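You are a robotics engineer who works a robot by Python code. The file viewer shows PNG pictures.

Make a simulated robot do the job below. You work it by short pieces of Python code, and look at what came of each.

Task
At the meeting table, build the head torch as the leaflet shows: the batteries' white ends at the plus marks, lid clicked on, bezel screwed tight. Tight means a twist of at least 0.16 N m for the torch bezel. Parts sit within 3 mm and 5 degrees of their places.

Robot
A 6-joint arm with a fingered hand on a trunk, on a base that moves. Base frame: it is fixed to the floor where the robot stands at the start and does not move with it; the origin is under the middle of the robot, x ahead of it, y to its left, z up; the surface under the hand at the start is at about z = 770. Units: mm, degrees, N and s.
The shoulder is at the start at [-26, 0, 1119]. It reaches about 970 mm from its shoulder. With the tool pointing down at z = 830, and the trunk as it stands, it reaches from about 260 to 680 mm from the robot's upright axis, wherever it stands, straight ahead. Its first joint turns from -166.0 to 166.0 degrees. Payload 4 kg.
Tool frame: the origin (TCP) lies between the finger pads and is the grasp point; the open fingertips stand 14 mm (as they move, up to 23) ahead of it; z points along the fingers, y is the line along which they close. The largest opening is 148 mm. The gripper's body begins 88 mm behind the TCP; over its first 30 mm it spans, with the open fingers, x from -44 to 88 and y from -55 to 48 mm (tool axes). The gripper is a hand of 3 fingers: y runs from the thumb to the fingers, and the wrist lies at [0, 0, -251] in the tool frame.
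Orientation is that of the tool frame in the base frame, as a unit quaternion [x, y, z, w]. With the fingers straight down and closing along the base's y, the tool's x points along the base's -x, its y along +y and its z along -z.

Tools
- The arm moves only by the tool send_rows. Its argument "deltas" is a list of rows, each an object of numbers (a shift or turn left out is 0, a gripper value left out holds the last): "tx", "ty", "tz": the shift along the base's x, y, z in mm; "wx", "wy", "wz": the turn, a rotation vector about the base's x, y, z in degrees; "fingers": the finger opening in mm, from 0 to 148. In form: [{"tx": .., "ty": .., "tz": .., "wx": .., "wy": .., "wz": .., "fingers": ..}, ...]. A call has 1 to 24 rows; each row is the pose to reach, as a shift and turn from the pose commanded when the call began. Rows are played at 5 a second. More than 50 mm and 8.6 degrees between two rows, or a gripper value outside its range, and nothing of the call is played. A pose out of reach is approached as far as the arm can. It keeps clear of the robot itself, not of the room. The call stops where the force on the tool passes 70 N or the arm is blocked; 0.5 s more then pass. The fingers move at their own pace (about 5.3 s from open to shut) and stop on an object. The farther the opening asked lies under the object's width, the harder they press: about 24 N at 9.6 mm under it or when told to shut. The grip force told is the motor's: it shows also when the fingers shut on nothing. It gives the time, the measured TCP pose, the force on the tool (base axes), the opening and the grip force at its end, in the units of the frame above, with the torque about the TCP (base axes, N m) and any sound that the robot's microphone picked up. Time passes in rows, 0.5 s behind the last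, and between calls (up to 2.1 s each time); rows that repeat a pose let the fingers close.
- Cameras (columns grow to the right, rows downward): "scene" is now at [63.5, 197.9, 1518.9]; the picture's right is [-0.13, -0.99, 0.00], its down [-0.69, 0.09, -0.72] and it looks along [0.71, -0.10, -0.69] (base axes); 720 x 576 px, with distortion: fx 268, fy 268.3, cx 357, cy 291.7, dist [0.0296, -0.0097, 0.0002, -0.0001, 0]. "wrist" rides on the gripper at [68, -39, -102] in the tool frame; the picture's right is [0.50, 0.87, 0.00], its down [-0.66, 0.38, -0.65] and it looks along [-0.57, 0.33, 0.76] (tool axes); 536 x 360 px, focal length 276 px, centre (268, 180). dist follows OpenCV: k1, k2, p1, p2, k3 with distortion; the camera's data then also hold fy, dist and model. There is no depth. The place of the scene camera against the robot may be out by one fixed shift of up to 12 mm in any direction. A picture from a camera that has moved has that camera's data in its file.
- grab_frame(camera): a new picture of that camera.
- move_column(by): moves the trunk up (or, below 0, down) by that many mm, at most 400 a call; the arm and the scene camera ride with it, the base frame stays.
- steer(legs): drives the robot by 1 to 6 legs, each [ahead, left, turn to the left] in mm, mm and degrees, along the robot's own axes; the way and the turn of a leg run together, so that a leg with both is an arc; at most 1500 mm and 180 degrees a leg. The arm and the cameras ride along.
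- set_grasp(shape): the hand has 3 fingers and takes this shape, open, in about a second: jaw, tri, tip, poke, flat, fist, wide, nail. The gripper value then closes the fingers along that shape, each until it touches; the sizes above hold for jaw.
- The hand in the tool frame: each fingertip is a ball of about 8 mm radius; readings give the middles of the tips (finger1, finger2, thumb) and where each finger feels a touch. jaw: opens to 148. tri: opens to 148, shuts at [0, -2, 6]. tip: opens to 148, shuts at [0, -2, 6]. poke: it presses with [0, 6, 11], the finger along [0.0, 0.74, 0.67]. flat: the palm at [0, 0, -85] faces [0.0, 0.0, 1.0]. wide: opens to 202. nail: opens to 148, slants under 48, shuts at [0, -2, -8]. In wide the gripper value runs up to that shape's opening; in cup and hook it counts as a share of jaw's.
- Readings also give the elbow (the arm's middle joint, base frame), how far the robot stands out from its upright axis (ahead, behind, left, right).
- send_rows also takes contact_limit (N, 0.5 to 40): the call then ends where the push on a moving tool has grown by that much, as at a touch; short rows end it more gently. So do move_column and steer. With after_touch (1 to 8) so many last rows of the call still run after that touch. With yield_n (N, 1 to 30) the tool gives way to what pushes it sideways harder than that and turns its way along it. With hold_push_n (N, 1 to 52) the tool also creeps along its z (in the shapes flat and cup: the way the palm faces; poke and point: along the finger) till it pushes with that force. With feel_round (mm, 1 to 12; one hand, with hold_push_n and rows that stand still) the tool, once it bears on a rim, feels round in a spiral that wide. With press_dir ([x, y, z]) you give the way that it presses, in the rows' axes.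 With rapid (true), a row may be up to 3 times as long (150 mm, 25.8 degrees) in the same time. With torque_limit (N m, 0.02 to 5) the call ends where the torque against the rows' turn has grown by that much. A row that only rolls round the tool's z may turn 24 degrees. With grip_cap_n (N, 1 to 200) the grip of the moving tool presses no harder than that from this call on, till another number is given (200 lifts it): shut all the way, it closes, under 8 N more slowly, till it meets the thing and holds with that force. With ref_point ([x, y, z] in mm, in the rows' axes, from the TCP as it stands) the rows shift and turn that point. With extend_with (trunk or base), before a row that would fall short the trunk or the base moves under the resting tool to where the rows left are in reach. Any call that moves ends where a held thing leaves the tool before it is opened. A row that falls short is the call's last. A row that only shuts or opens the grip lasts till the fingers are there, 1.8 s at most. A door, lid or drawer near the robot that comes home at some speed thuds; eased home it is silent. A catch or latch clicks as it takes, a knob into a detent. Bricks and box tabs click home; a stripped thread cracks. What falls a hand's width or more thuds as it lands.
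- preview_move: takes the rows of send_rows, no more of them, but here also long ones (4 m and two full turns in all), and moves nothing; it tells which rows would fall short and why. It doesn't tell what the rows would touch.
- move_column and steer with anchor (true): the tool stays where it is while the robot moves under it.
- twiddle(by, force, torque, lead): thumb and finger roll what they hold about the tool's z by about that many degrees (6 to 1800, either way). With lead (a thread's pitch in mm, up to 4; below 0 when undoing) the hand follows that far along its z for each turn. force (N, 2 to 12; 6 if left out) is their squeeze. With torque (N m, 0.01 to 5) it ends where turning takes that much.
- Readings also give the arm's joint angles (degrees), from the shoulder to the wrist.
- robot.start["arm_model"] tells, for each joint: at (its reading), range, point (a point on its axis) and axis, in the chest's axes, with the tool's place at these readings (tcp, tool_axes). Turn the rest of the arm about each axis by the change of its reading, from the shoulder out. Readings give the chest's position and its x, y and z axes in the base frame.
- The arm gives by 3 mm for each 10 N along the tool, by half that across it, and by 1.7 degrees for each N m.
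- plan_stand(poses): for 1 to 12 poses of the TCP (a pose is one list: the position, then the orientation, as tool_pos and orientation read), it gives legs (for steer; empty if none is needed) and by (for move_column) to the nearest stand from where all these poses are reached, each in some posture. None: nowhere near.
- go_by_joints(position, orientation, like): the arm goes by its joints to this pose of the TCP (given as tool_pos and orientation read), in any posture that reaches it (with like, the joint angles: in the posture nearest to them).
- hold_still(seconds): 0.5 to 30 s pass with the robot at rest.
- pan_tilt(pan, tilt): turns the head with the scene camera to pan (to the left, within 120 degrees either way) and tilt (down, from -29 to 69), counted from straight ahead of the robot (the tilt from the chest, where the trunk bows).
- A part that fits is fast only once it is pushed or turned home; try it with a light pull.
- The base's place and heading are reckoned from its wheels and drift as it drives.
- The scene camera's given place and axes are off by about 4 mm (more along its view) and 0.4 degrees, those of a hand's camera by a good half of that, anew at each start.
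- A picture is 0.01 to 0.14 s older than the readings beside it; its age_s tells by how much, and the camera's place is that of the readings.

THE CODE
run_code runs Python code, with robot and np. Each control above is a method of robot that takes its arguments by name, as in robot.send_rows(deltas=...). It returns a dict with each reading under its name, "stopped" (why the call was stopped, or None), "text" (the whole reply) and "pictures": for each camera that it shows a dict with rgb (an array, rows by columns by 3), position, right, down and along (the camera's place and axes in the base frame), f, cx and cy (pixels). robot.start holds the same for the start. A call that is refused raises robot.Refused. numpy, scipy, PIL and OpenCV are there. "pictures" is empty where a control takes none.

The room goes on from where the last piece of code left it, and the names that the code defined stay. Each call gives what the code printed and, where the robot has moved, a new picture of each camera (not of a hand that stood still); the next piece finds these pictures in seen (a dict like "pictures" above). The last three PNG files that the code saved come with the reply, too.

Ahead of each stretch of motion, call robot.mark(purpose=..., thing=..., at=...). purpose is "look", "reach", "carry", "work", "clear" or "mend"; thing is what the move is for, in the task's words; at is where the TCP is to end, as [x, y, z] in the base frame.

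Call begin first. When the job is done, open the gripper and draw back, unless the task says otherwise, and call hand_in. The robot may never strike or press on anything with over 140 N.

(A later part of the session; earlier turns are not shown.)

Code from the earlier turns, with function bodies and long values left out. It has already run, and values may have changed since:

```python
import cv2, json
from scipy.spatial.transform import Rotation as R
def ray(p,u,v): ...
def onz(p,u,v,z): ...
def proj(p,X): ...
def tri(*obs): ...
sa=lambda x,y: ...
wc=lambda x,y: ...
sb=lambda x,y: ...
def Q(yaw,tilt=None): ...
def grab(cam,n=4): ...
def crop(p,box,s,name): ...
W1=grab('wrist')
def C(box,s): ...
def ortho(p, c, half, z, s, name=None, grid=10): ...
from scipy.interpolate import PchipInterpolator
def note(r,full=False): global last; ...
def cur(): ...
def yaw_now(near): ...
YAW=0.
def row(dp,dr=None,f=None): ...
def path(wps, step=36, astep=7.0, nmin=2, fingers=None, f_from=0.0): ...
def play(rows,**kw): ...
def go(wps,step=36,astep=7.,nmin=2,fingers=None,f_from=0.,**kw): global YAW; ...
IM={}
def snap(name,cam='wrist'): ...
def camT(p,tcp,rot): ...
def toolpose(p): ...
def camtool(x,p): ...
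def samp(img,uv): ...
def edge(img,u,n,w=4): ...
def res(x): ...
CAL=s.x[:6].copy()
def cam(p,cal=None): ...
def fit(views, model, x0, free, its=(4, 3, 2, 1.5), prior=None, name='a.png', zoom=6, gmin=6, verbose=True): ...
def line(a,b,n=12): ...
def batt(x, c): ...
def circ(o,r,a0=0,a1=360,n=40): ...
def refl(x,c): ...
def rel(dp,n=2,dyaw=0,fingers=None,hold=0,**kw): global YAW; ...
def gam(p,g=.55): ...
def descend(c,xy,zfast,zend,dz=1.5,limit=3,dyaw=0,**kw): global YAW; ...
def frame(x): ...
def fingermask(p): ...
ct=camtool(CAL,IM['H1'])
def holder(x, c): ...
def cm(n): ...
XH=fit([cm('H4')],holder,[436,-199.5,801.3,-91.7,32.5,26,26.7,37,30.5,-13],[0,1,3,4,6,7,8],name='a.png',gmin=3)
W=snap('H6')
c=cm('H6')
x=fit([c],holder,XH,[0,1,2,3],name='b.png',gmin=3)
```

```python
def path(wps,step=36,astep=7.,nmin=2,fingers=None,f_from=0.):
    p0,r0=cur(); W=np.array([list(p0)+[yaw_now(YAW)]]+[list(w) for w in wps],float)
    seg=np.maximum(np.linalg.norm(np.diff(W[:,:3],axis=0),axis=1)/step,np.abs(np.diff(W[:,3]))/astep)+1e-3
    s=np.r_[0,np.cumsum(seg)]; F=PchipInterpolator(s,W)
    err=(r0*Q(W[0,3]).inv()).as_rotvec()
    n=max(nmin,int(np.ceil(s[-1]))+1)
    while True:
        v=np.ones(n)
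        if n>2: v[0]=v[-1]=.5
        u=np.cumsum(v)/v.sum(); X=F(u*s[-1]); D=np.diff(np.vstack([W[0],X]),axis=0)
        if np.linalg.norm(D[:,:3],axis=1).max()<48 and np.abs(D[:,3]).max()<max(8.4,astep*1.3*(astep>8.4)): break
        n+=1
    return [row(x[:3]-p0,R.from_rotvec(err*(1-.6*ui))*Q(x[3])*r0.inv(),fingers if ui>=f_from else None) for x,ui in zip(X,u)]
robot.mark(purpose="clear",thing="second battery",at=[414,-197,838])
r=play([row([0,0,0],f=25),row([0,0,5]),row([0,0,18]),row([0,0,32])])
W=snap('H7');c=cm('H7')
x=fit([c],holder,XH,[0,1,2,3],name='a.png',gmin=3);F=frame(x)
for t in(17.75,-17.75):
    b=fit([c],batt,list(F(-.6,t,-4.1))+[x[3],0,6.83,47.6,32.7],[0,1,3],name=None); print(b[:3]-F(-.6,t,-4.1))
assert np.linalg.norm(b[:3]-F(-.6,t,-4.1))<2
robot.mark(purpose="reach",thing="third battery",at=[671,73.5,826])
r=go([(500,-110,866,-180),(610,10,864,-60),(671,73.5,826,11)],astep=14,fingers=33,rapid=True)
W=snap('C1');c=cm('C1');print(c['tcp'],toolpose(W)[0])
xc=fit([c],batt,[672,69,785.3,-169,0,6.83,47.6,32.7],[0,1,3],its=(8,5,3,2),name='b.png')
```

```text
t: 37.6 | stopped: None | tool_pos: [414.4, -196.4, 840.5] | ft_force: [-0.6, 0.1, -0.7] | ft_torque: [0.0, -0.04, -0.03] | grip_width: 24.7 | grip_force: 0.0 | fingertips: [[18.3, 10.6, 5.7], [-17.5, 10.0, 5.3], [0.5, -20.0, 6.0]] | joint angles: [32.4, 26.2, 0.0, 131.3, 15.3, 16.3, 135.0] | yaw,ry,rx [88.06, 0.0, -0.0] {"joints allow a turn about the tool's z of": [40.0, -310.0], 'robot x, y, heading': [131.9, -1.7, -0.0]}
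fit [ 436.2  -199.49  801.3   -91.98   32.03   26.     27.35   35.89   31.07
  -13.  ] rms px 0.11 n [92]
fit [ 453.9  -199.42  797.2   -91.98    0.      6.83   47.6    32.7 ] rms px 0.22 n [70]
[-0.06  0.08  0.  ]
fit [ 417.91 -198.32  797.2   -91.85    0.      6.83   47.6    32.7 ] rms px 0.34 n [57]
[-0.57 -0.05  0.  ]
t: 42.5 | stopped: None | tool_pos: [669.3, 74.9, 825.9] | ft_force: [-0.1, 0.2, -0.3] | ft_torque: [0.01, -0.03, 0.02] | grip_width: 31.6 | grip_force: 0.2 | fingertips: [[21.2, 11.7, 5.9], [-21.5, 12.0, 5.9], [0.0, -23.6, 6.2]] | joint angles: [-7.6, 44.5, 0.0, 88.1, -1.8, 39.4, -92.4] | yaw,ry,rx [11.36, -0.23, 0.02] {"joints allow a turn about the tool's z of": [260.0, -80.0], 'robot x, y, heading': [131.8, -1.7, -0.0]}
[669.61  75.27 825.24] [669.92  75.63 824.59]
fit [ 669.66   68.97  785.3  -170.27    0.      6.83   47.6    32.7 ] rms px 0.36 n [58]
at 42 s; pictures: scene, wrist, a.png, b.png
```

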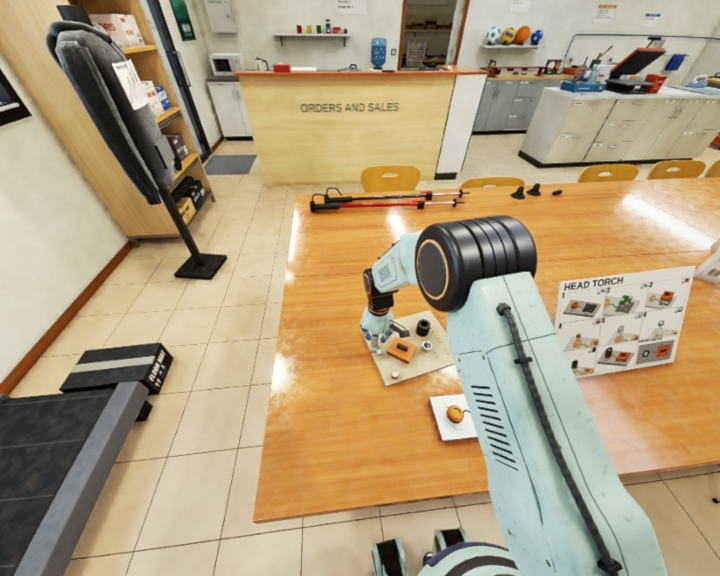

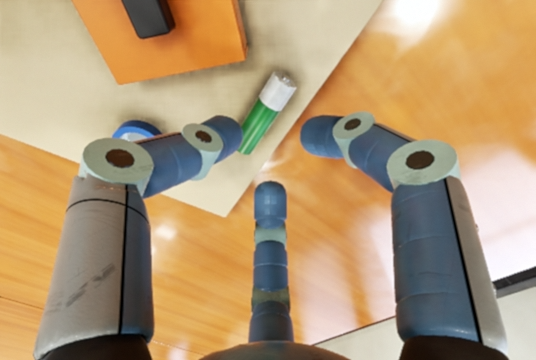

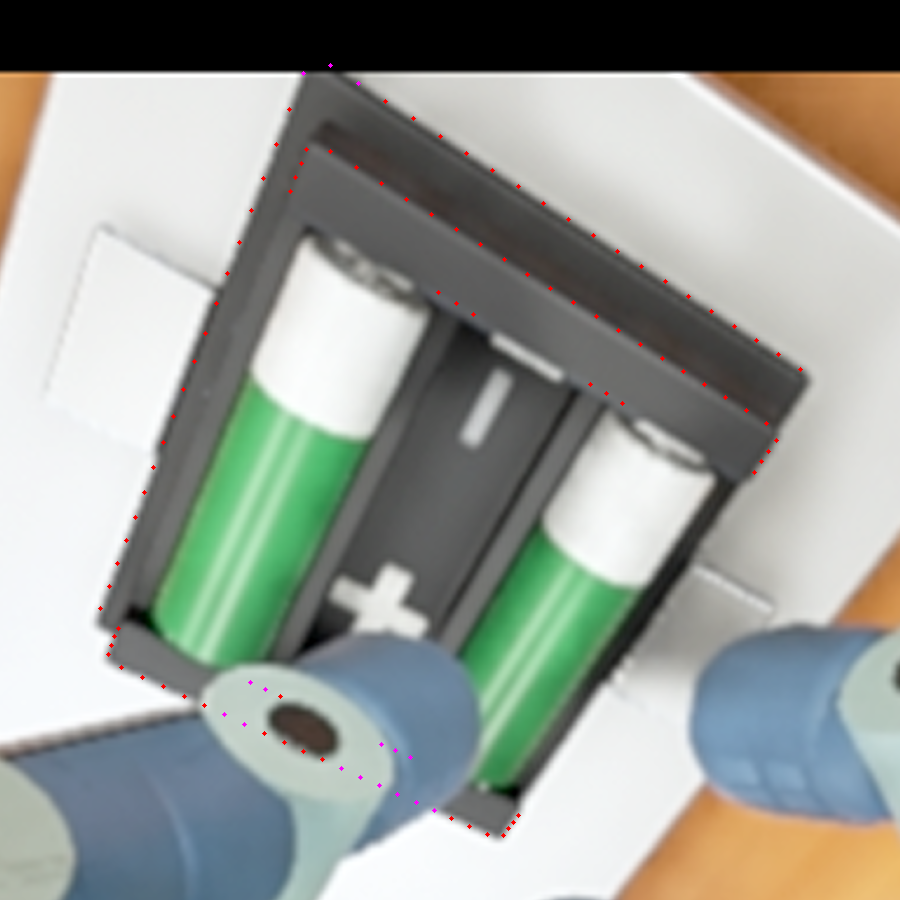

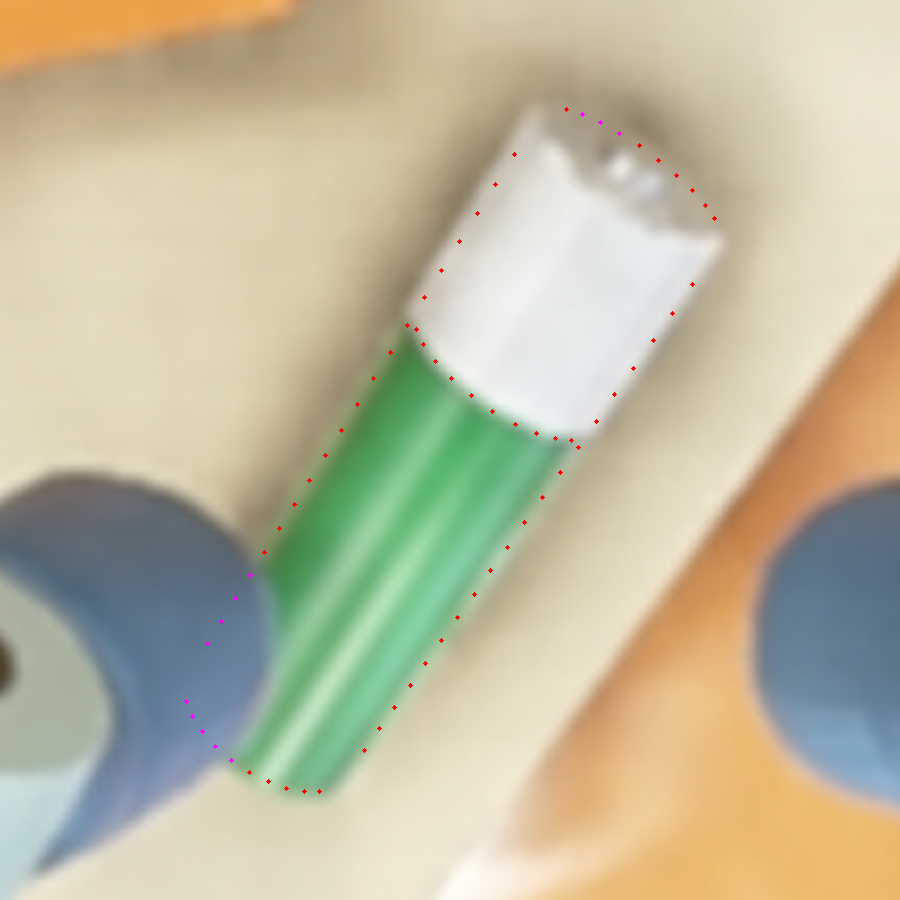

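```python
robot.mark(purpose="reach",thing="third battery",at=[669,73.5,793])
r=descend(c,(669.0,73.5),797,790.5,dz=1.2,limit=2.5,dyaw=-1.3)
W=snap('C2');c=cm('C2');print(c['tcp'],toolpose(W)[0])
xc=fit([c],batt,xc,[0,1,3],its=(7,5,3,2),name='b.png')
e=c['rot'].inv().apply(xc[:3]-c['tcp']);print(e)
assert abs(e[0])<3 and abs(e[1]+4.4)<2 and e[2]<9.6
r=rel([0,0,0],n=1,fingers=8,hold=1,grip_cap_n=10)
robot.mark(purpose="carry",thing="third battery",at=[440.6,-200,832])
r=rel([0,0,32],n=3)
W=snap('C3');ct=camtool(CAL,W);ct['mask']=fingermask(W)
xh=fit([ct],batt,[e[0],-4.3,8.3,0,0,6.83,47.6,32.7],[0,1,3],its=(6,4,3,2),name='a.png')
```

```text
t: 45.0 | stopped: stopped in row 7: the force on the tool changed by as much as was asked; the commanded pose now lies on the row's line, as far along as the tool got | tool_pos: [669.7, 71.5, 794.1] | ft_force: [0.7, 0.7, -0.6] | ft_torque: [0.01, 0.01, 0.0] | grip_width: 32.1 | grip_force: 0.1 | fingertips: [[21.2, 11.7, 5.9], [-21.5, 12.0, 5.9], [0.0, -23.6, 6.2]] | joint angles: [-7.3, 47.9, 0.0, 87.3, -1.8, 36.8, -91.2] | yaw,ry,rx [9.87, -0.11, 0.01] {"joints allow a turn about the tool's z of": [260.0, -80.0], 'robot x, y, heading': [131.9, -1.7, -0.0], 'stopped in row 7': "the force on the tool changed by as much as was asked; the commanded pose now lies on the row's line, as far along as the tool got"}
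[669.76  71.8  793.43] [669.82  72.1  792.75]
fit [ 669.17   68.36  785.3  -169.29    0.      6.83   47.6    32.7 ] rms px 0.31 n [66]
[ 1.18 -3.28  8.13]
t: 46.0 | stopped: None | tool_pos: [669.8, 71.5, 794.1] | ft_force: [-0.1, 0.4, 0.3] | ft_torque: [-0.01, -0.01, 0.02] | grip_width: 19.9 | grip_force: 10.4 | fingertips: [[7.0, 7.9, 2.0], [-7.3, 8.2, 2.3], [0.8, -17.7, 4.4]] | joint angles: [-7.3, 47.9, 0.0, 87.3, -1.8, 36.8, -91.2] | yaw,ry,rx [9.87, -0.11, 0.01] {'mean force': [-0.12, -0.03, 0.91], 'touch': [[6.5, 3.2, 5.7], [-7.2, 3.2, 5.8], [0.2, -11.1, 6.7]], "joints allow a turn about the tool's z of": [260.0, -80.0], 'robot x, y, heading': [131.9, -1.7, -0.0]}
t: 47.0 | stopped: None | tool_pos: [669.0, 71.8, 825.7] | ft_force: [0.6, -0.6, -0.7] | ft_torque: [-0.02, 0.01, -0.01] | grip_width: 19.6 | grip_force: 10.2 | fingertips: [[7.0, 7.9, 2.0], [-7.3, 8.2, 2.3], [0.8, -17.7, 4.4]] | joint angles: [-7.3, 44.3, 0.0, 88.2, -1.7, 39.5, -91.3] | yaw,ry,rx [9.87, -0.23, 0.02] {'touch': [[5.9, 2.6, 6.5], [-6.4, 3.1, 7.1], [-0.1, -10.5, 6.4]], "joints allow a turn about the tool's z of": [260.0, -80.0], 'robot x, y, heading': [131.8, -1.7, -0.0]}
fit [ 1.32 -3.7   8.3  -0.04  0.    6.83 47.6  32.7 ] rms px 0.25 n [40]
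at 47 s; pictures: scene, wrist, b.png, a.png
```

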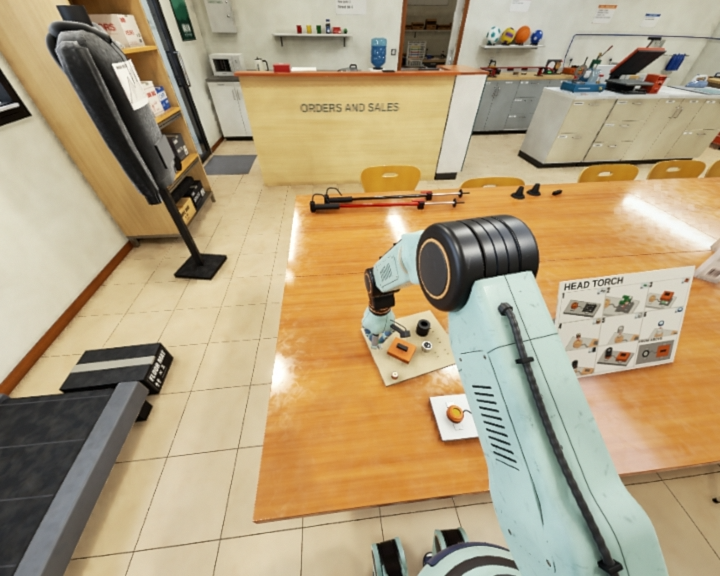

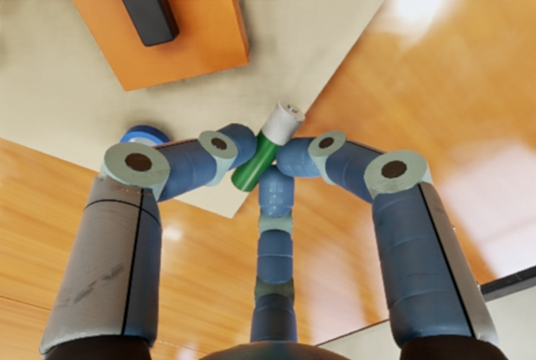

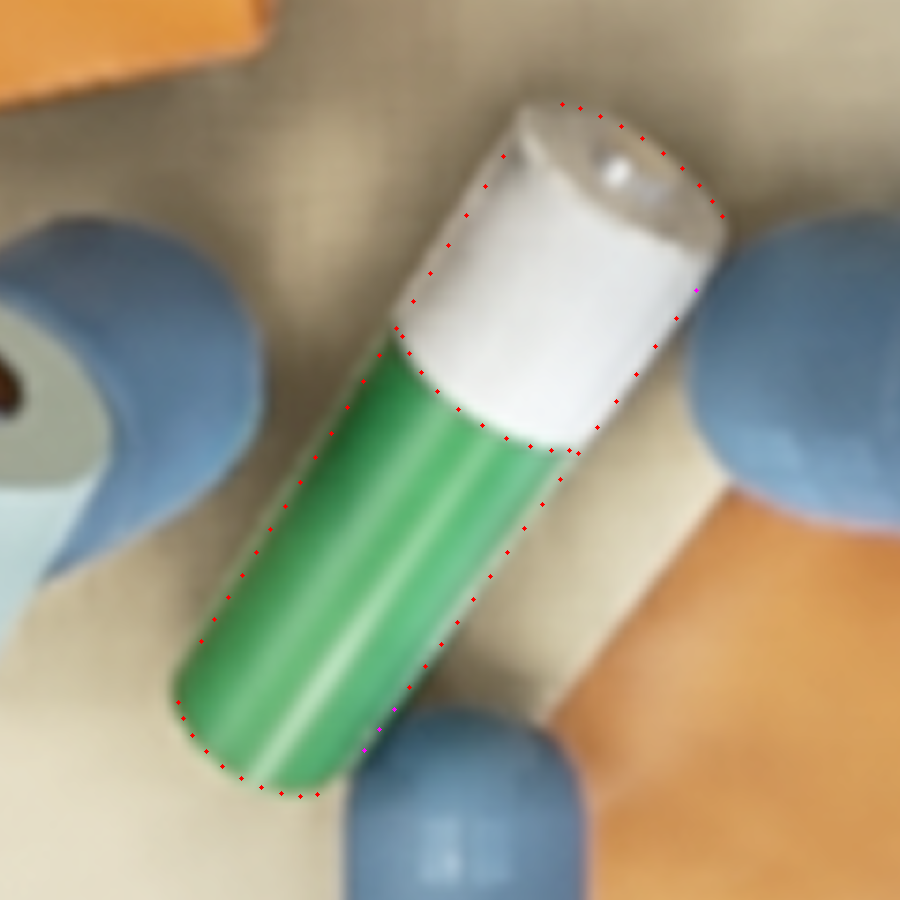

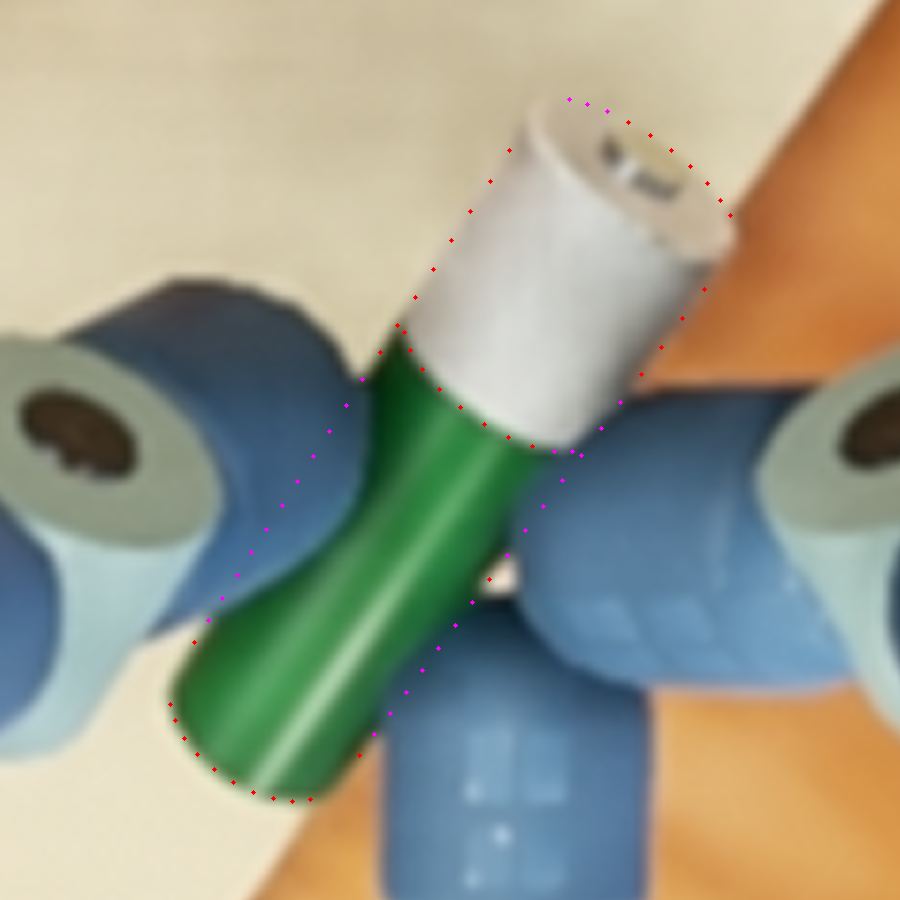

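```python
robot.mark(purpose="carry",thing="third battery",at=[439.8,-201.6,829])
r=go([(610,5,856,-15),(475,-160,856,-78),(439.8,-201.6,829,-91.9)],astep=8)
W=snap('H8');c=cm('H8');print(c['tcp'],toolpose(W)[0])
x=fit([c],holder,XH,[0,1,2,3],name='a.png',gmin=3,its=(6,4,3,2,1.5));print(c['tcp']-x[:3])
ct=camtool(CAL,W);ct['mask']=fingermask(W)
xh=fit([ct],batt,xh,[0,1,3],its=(3,2),name='b.png')
bb=c['tcp']+c['rot'].apply(xh[:3]+[.6,0,0]);print(bb-x[:3])
```

```text
t: 50.3 | stopped: None | tool_pos: [438.7, -201.7, 829.9] | ft_force: [0.4, 0.7, -0.7] | ft_torque: [0.01, -0.01, 0.02] | grip_width: 19.6 | grip_force: 10.1 | fingertips: [[7.0, 7.9, 2.0], [-7.3, 8.2, 2.3], [0.8, -17.7, 4.4]] | joint angles: [30.8, 29.4, 0.0, 126.6, 13.0, 17.6, -41.0] | yaw,ry,rx [-91.94, 0.16, -0.16] {'touch': [[5.8, 3.0, 6.3], [-5.4, 2.7, 7.2], [-0.3, -10.9, 5.7]], "joints allow a turn about the tool's z of": [210.0, -130.0], 'robot x, y, heading': [131.9, -1.7, -0.0]}
[ 439.02 -201.8   828.78] [ 439.35 -201.9   827.67]
fit [ 435.59 -198.86  800.74  -91.97   32.03   26.     27.35   35.89   31.07
  -13.  ] rms px 0.14 n [81]
[ 3.43 -2.94 28.04]
fit [ 1.45 -3.68  8.3   0.06  0.    6.83 47.6  32.7 ] rms px 0.25 n [43]
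[-0.19 -0.79 19.74]
at 50 s; pictures: scene, wrist, a.png, b.png
```

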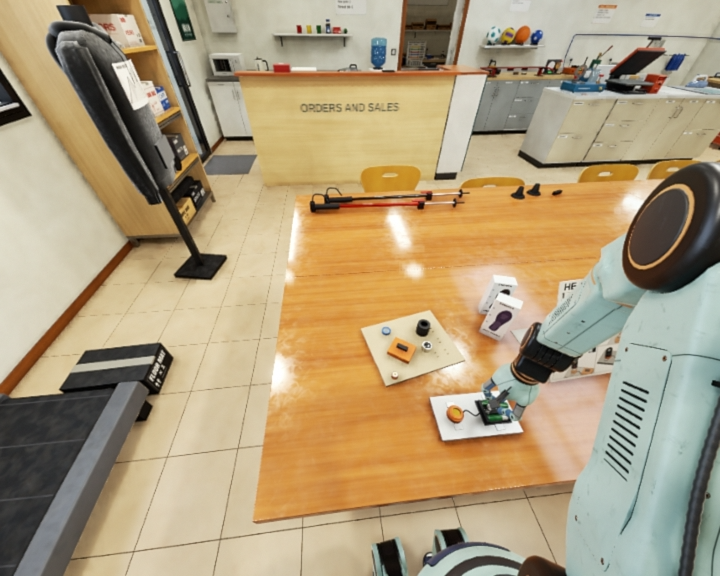

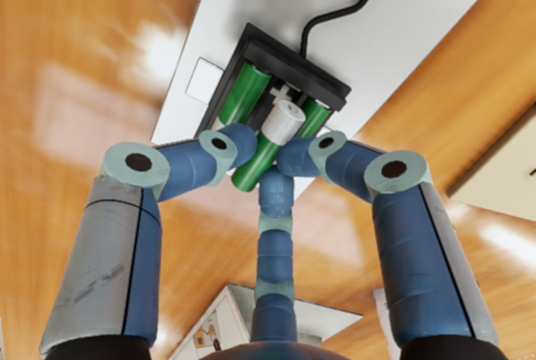

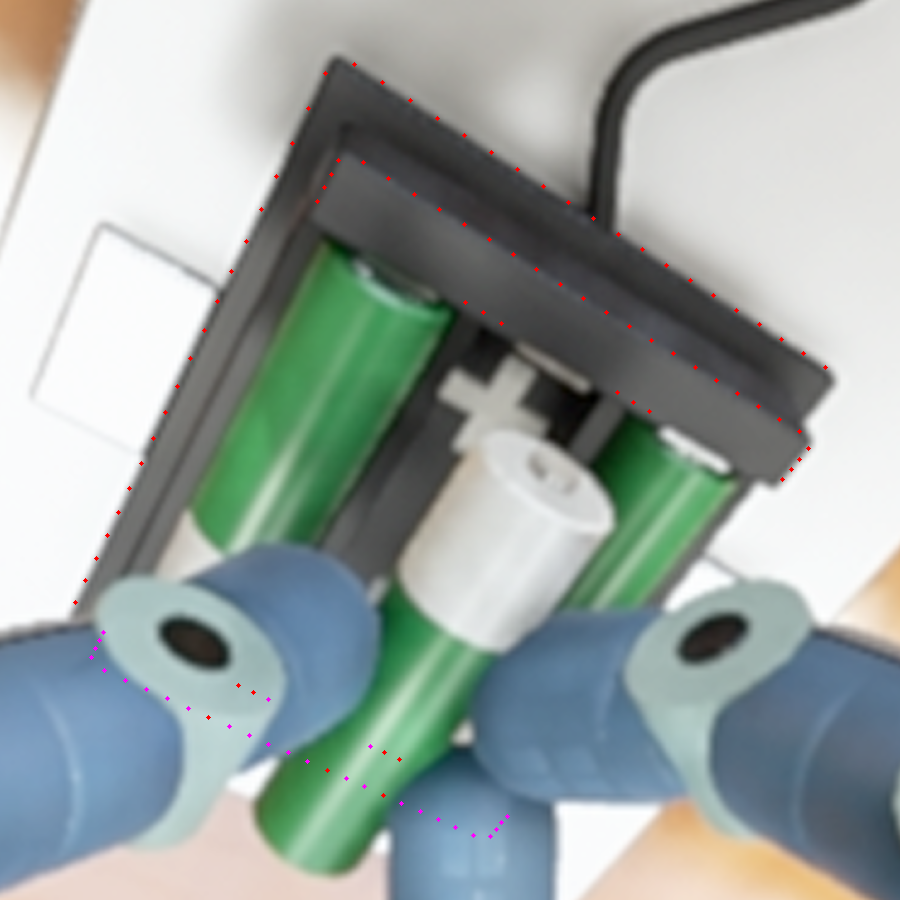

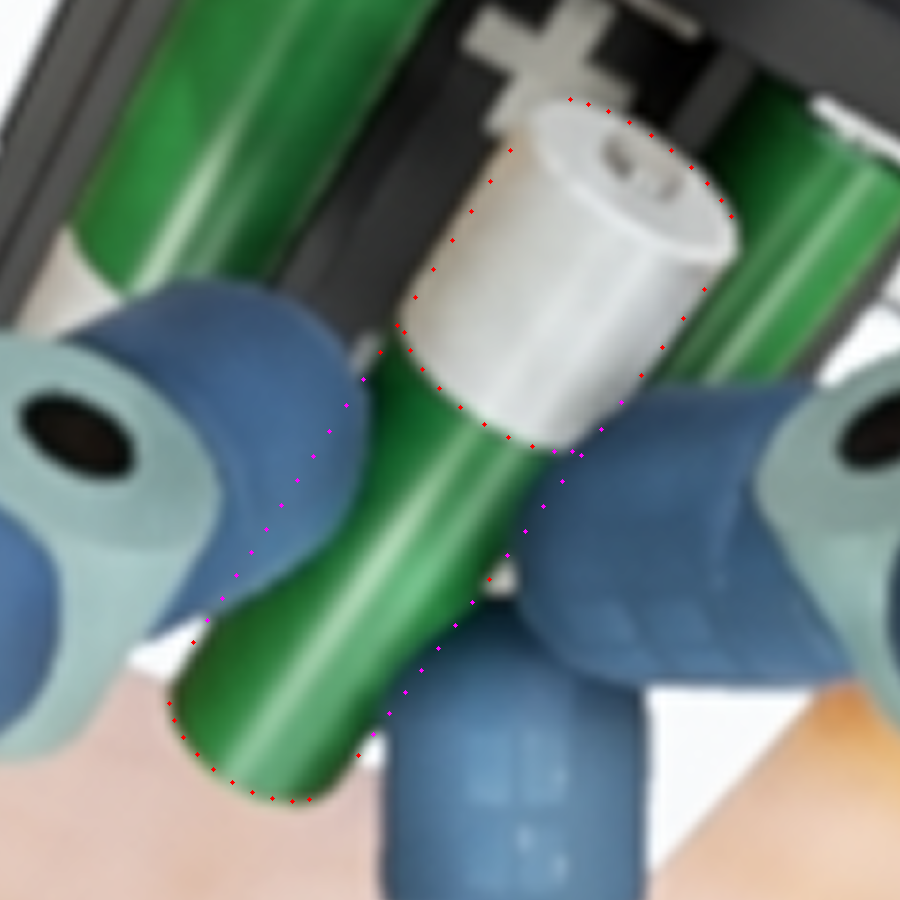

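```python
robot.mark(purpose="carry",thing="third battery",at=[439.2,-201,815])
r=descend(c,c['tcp'][:2]+[.1,.8],820,810,dz=1.2)
W=snap('H9');c=cm('H9');print(c['tcp'],toolpose(W)[0])
x=fit([c],holder,XH,[0,1,2,3],name='a.png',gmin=3,its=(6,4,3,2,1.5));print(c['tcp']-x[:3])
ct=camtool(CAL,W);ct['mask']=fingermask(W)
xh=fit([ct],batt,xh,[0,1,3],its=(3,2),name=None)
bb=c['tcp']+c['rot'].apply(xh[:3]+[.6,0,0]);print(bb-x[:3])
```

```text
t: 53.1 | stopped: stopped in row 11: the force on the tool changed by as much as was asked; the commanded pose now lies on the row's line, as far along as the tool got | tool_pos: [441.6, -200.2, 812.4] | ft_force: [0.6, 0.7, 0.6] | ft_torque: [0.01, 0.01, 0.01] | grip_width: 19.1 | grip_force: 10.2 | fingertips: [[7.0, 7.9, 2.0], [-7.3, 8.2, 2.3], [-0.6, -15.4, 4.7]] | joint angles: [30.3, 31.8, 0.0, 126.3, 15.2, 15.2, -43.0] | yaw,ry,rx [-91.78, -0.32, -0.17] {'touch': [[5.7, 3.4, 6.2], [-5.5, 3.3, 7.1], [0.5, -11.9, 7.2]], "joints allow a turn about the tool's z of": [210.0, -130.0], 'robot x, y, heading': [131.9, -1.7, -0.0], 'stopped in row 11': "the force on the tool changed by as much as was asked; the commanded pose now lies on the row's line, as far along as the tool got"}
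[ 441.7  -199.8   812.82] [ 441.79 -199.41  813.24]
fit [ 436.   -197.94  801.25  -91.92   32.03   26.     27.35   35.89   31.07
  -13.  ] rms px 0.15 n [82]
[ 5.7  -1.86 11.57]
fit [ 1.51 -3.45  8.3   0.01  0.    6.83 47.6  32.7 ] rms px 0.45 n [40]
[2.36 0.33 3.25]
at 53 s; pictures: scene, wrist, a.png
```

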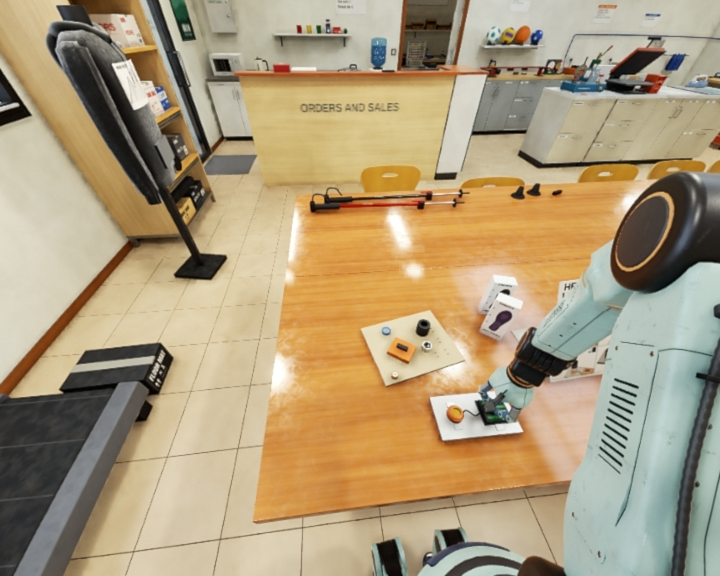

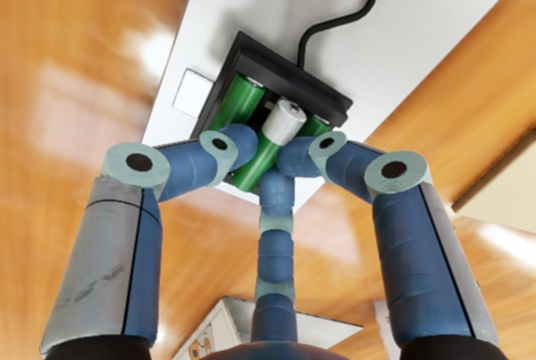

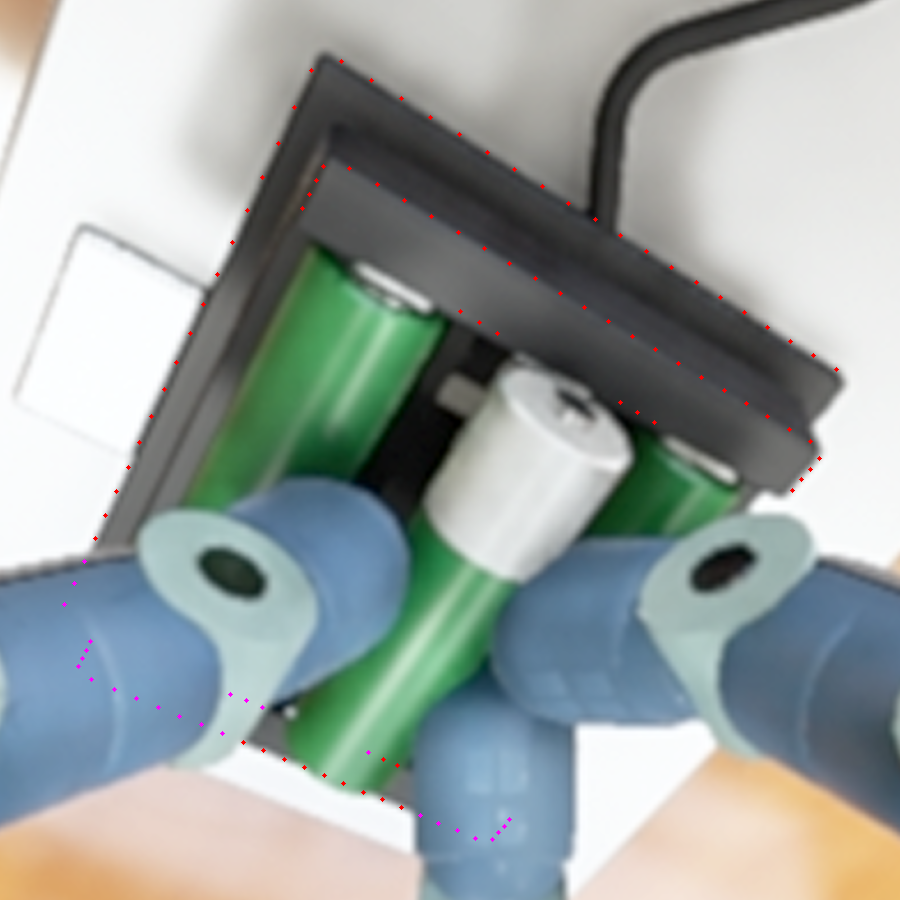

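```python
robot.mark(purpose="clear",thing="third battery",at=[440,-200,845])
r=play([row([-1.5,-.2,.8]),row([-1.5,-.2,1.5],f=26),row([-1.5,-.2,7]),row([-1.5,-.2,20]),row([-1.5,-.2,34])])
W=snap('H10');c=cm('H10')
x=fit([c],holder,XH,[0,1,2,3],name='a.png',gmin=3,its=(6,4,3,2,1.5));F=frame(x)
for t,k in((17.75,1),(0,-1),(-17.75,1)):
    b=fit([c],batt,list(F(-.6*k,t,-4.1))+[x[3]+90*(1-k),0,6.83,47.6,32.7],[0,1,3],name=None if t else 'b.png'); print(b[:3]-F(-.6*k,t,-4.1))
```

```text
t: 55.1 | stopped: None | tool_pos: [438.9, -201.0, 846.9] | ft_force: [0.1, -0.2, -0.6] | ft_torque: [0.03, 0.03, -0.01] | grip_width: 26.4 | grip_force: 0.1 | fingertips: [[19.2, 10.9, 5.4], [-18.7, 10.8, 5.9], [-0.6, -20.5, 5.5]] | joint angles: [31.0, 26.5, 0.0, 127.3, 12.2, 19.3, -40.5] | yaw,ry,rx [-91.78, -0.32, -0.17] {"joints allow a turn about the tool's z of": [210.0, -130.0], 'robot x, y, heading': [131.9, -1.7, -0.0]}
fit [ 435.52 -198.07  801.46  -92.     32.03   26.     27.35   35.89   31.07
  -13.  ] rms px 0.12 n [96]
fit [ 453.3  -198.72  797.36  -90.04    0.      6.83   47.6    32.7 ] rms px 0.32 n [61]
[ 0.02 -0.63  0.  ]
fit [ 435.63 -198.72  797.36   88.06    0.      6.83   47.6    32.7 ] rms px 0.28 n [60]
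[ 0.13 -0.05  0.  ]
fit [ 417.61 -198.14  797.36  -92.59    0.      6.83   47.6    32.7 ] rms px 0.16 n [56]
[-0.19 -1.3   0.  ]
at 55 s; pictures: scene, wrist, a.png, b.png
```

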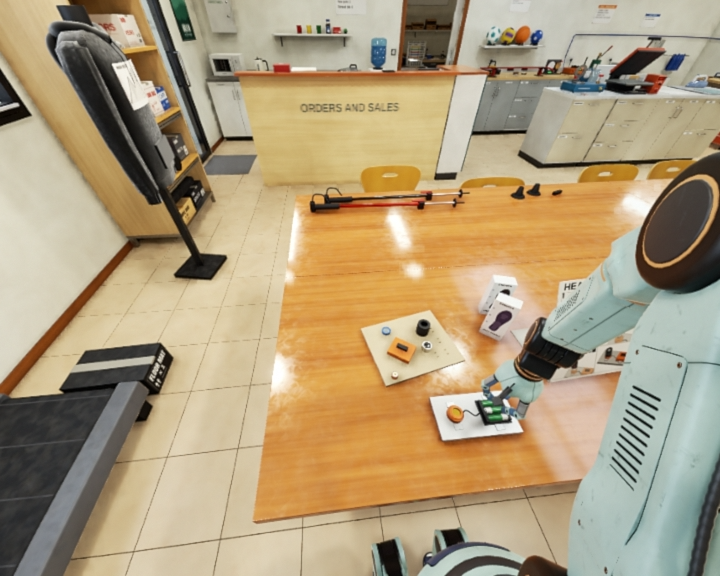

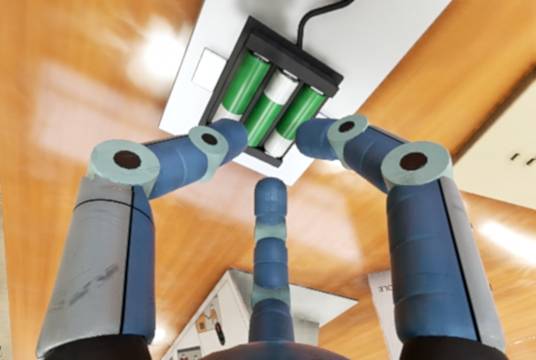

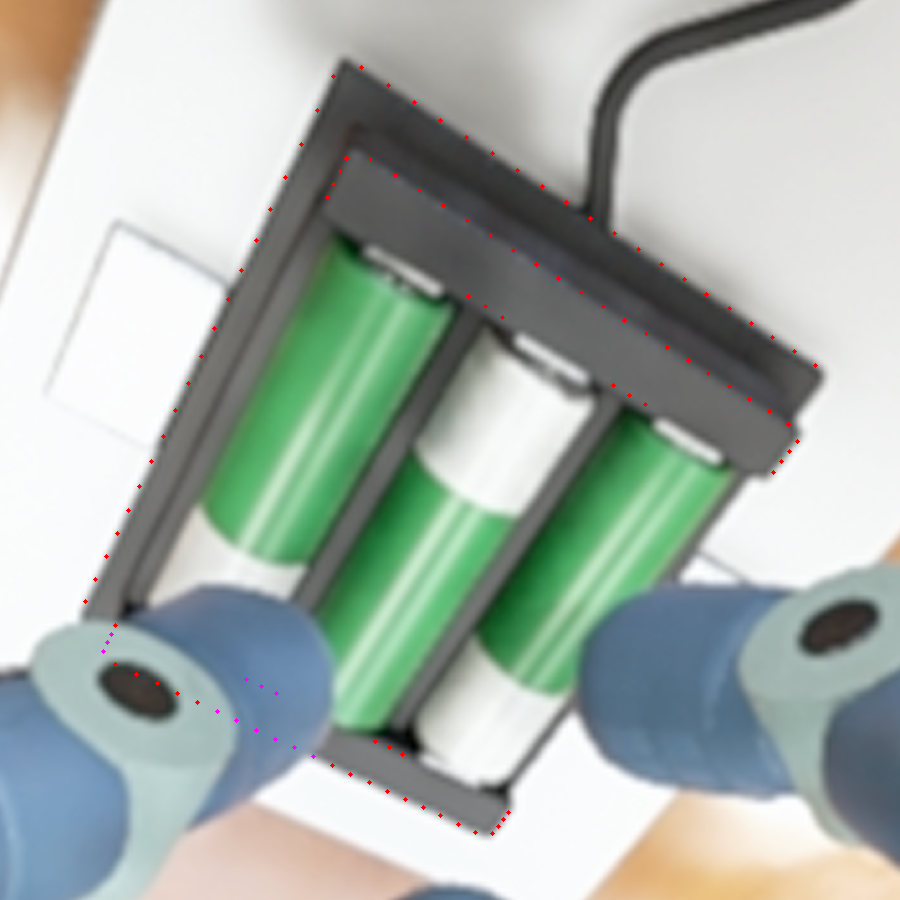

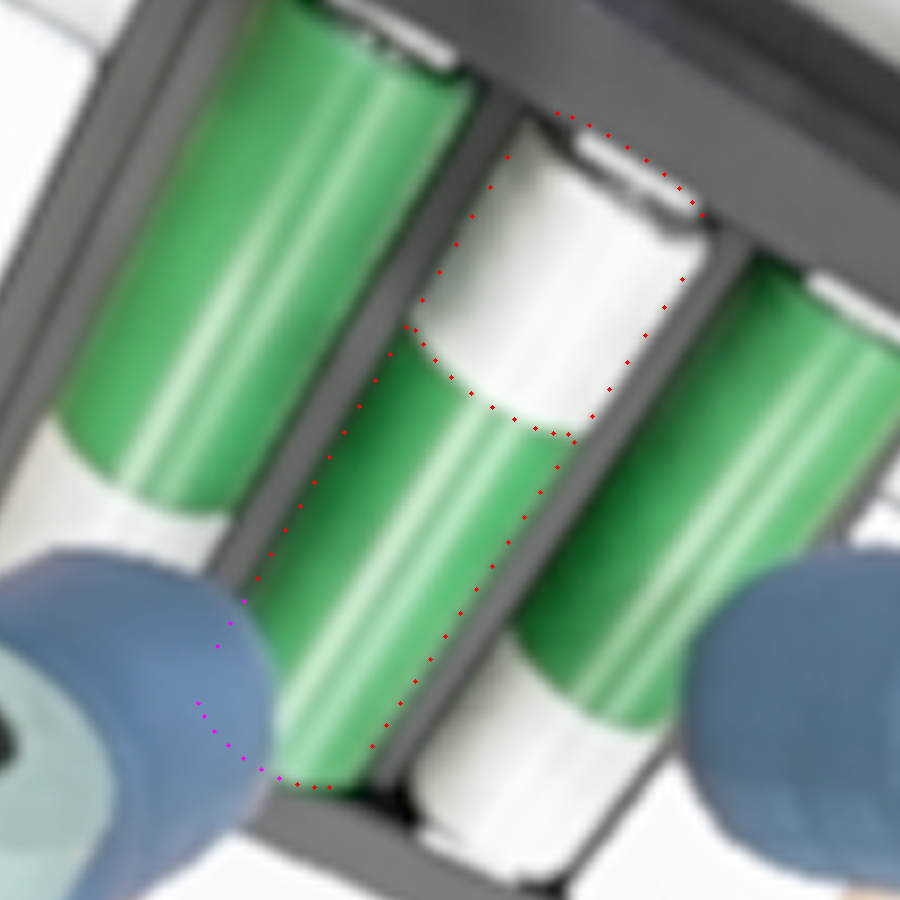

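```python
def boxedges(F,L,Wd,z1,z0,c,n=14,m=3,top=True):
    out=[];v=c['position']-F(0,0);vs=v@(F(1,0)-F(0,0));vt=v@(F(0,1)-F(0,0))
    for k in(1,-1):
        if top: out+=[line(F(k*L,-Wd+m,z1),F(k*L,Wd-m,z1),n),line(F(-L+m,k*Wd,z1),F(L-m,k*Wd,z1),n)]
        if k*vs>L+8: out.append(line(F(k*L,-Wd+m,z0),F(k*L,Wd-m,z0),n))
        if k*vt>Wd+8: out.append(line(F(-L+m,k*Wd,z0),F(L-m,k*Wd,z0),n))
    return out
def lid(x,c):
    F=frame(x);L,Wd,H,l,w,h=x[4:10]
    return boxedges(F,L,Wd,0,-H,c)+boxedges(F,l,w,h,0,c,8,2.5)
x0=[652,-7,794,51,36,31,15.5,17,6,10]
W1['tcp']=np.array([475.6,-35.1,1032.0]);W1['rot']=R.from_quat([0,1,0,.001]);IM['W1']=W1
xl=fit([cm('C1'),cm('B2')],lid,x0,range(10),its=(6,4,3,2,1.5),gmin=3,name='a.png')
xl2=fit([cm('W1')],lid,xl,[0,1,3,6,7,8,9],its=(3,2,1.5),gmin=3,name='b.png')
```

```text
Traceback (most recent call last):
  File "code32", line 14, in <module>
    xl=fit([cm('C1'),cm('B2')],lid,x0,range(10),its=(6,4,3,2,1.5),gmin=3,name='a.png')
  File "code12", line 31, in fit
    if free: so=least_squares(rs,x[free],loss='cauchy'); x[free]=so.x
                ~~~~~~~~~~~~~^^^^^^^^^^^^^^^^^^^^^^^^^^
  File "code12", line 28, in rs
    o=[(((pts(y,c)[0]-e)*N).sum(1)*ok)/.4 for c,(e,N,ok) in zip(views,E)]
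          ~~~~~~~~~~~^~
ValueError: operands could not be broadcast together with shapes (110,2) (132,2)
at 55 s; pictures: none, as the robot has not moved
```

```python
def boxedges(F,L,Wd,z1,z0,c,n=14,m=3,ref=None):
    out=[];F0,L0,W0_=ref;v=c['position']-F0(0,0);vs=v@(F0(1,0)-F0(0,0));vt=v@(F0(0,1)-F0(0,0))
    for k in(1,-1):
        out+=[line(F(k*L,-Wd+m,z1),F(k*L,Wd-m,z1),n),line(F(-L+m,k*Wd,z1),F(L-m,k*Wd,z1),n)]
        if k*vs>L0+15: out.append(line(F(k*L,-Wd+m,z0),F(k*L,Wd-m,z0),n))
        if k*vt>W0_+15: out.append(line(F(-L+m,k*Wd,z0),F(L-m,k*Wd,z0),n))
    return out
def lidm(x0):
    F0=frame(np.array(x0,float))
    def lid(x,c):
        F=frame(x);L,Wd,H,l,w,h=x[4:10]
        if len(x)>10:
            G=F;ro=R.from_rotvec([x[10],x[11],0],degrees=True);F=lambda s,t,z=0:x[:3]+ro.apply(G(s,t,z)-x[:3])
        return boxedges(F,L,Wd,0,-H,c,ref=(F0,36,31))+boxedges(F,l,w,h,0,c,8,2.5,ref=(F0,17,6))
    return lid
xl=fit([cm('C1'),cm('B2')],lidm(x0),x0,range(10),its=(6,4,3,2,1.5),gmin=3,name='a.png')
xl2=fit([cm('W1')],lidm(x0),xl,[0,1,3,6,7,8,9],its=(3,2,1.5),gmin=3,name='b.png')
```

```text
fit [653.86  -8.36 797.16  52.27  36.2   31.78  15.74  17.85   6.52  10.9 ] rms px 0.21 n [28, 102]
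fit [651.89  -7.99 797.16  52.15  36.2   31.78  14.79  19.3    5.42   8.99] rms px 0.11 n [132]
at 55 s; pictures: a.png, b.png
```

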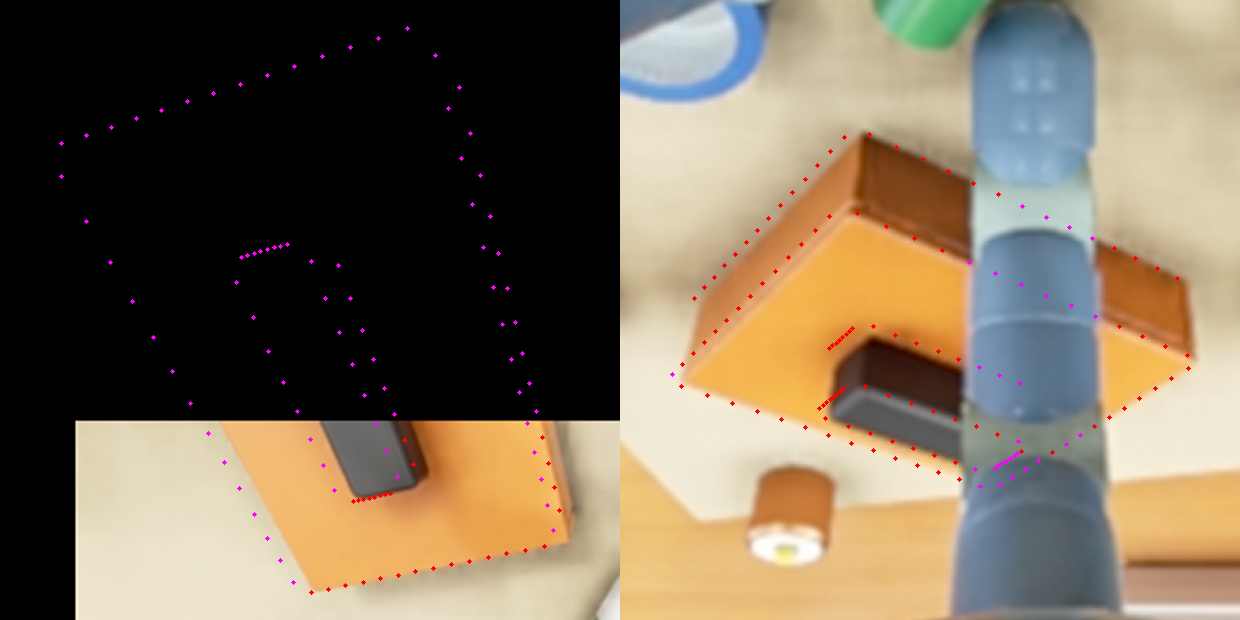

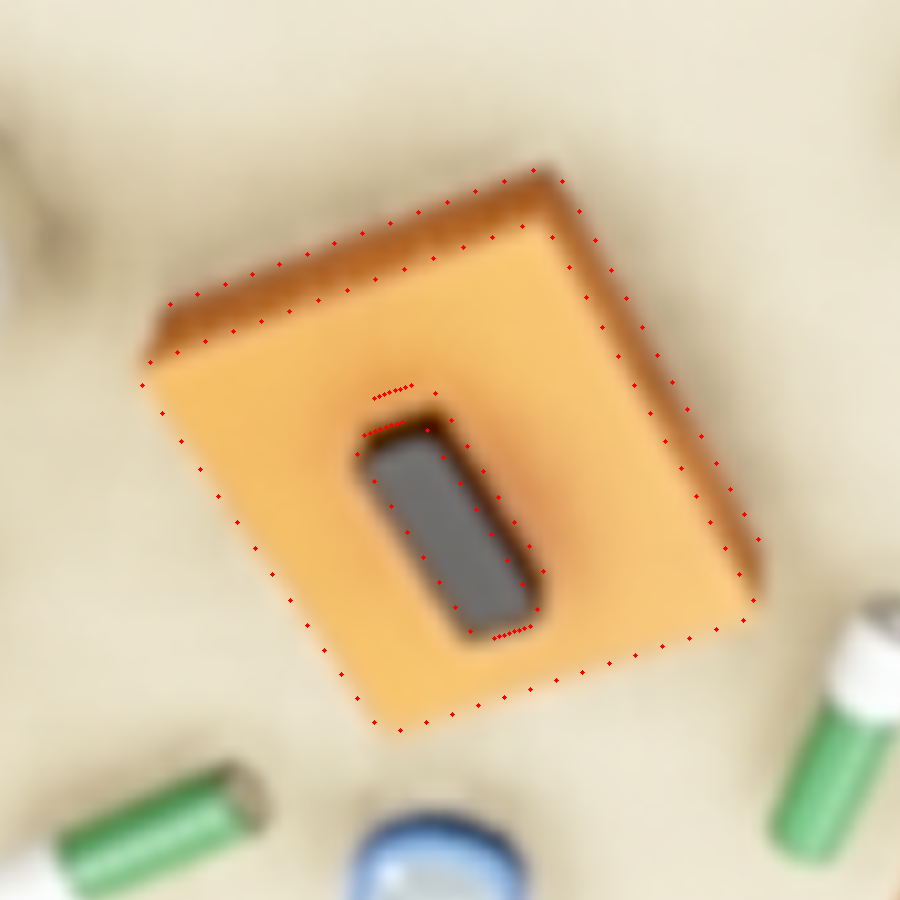

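```python
robot.mark(purpose="reach",thing="lid",at=[655.5,-9.5,840])
r=go([(560,-95,862,-113),(655.3,-9.5,840,-128)],fingers=33)
W=snap('L1');c=cm('L1');print(c['tcp'],toolpose(W)[0])
x0=[652.5,-7,795.5,52,36,31,17,17,5.5,11]
xl=fit([c],lidm(x0),x0,[0,1,3,4,5,7,8,9],its=(7,5,4,3,2,1.5),gmin=3,name='a.png')
```

```text
t: 57.5 | stopped: None | tool_pos: [656.0, -9.5, 839.3] | ft_force: [-0.5, 0.5, 0.6] | ft_torque: [0.0, 0.0, -0.05] | grip_width: 32.1 | grip_force: 0.0 | fingertips: [[21.1, 11.6, 6.2], [-21.5, 12.4, 5.6], [0.5, -23.9, 5.8]] | joint angles: [1.0, 40.8, 0.0, 92.8, 0.6, 38.5, 36.7] | yaw,ry,rx [-128.2, 0.1, 0.21] {"joints allow a turn about the tool's z of": [130.0, -210.0], 'robot x, y, heading': [131.8, -1.8, -0.0]}
[655.49  -8.89 838.94] [654.99  -8.28 838.57]
fit [650.53  -9.45 795.5   52.22  36.51  31.2   17.    19.88   7.74   7.42] rms px 0.12 n [102]
at 58 s; pictures: scene, wrist, a.png
```

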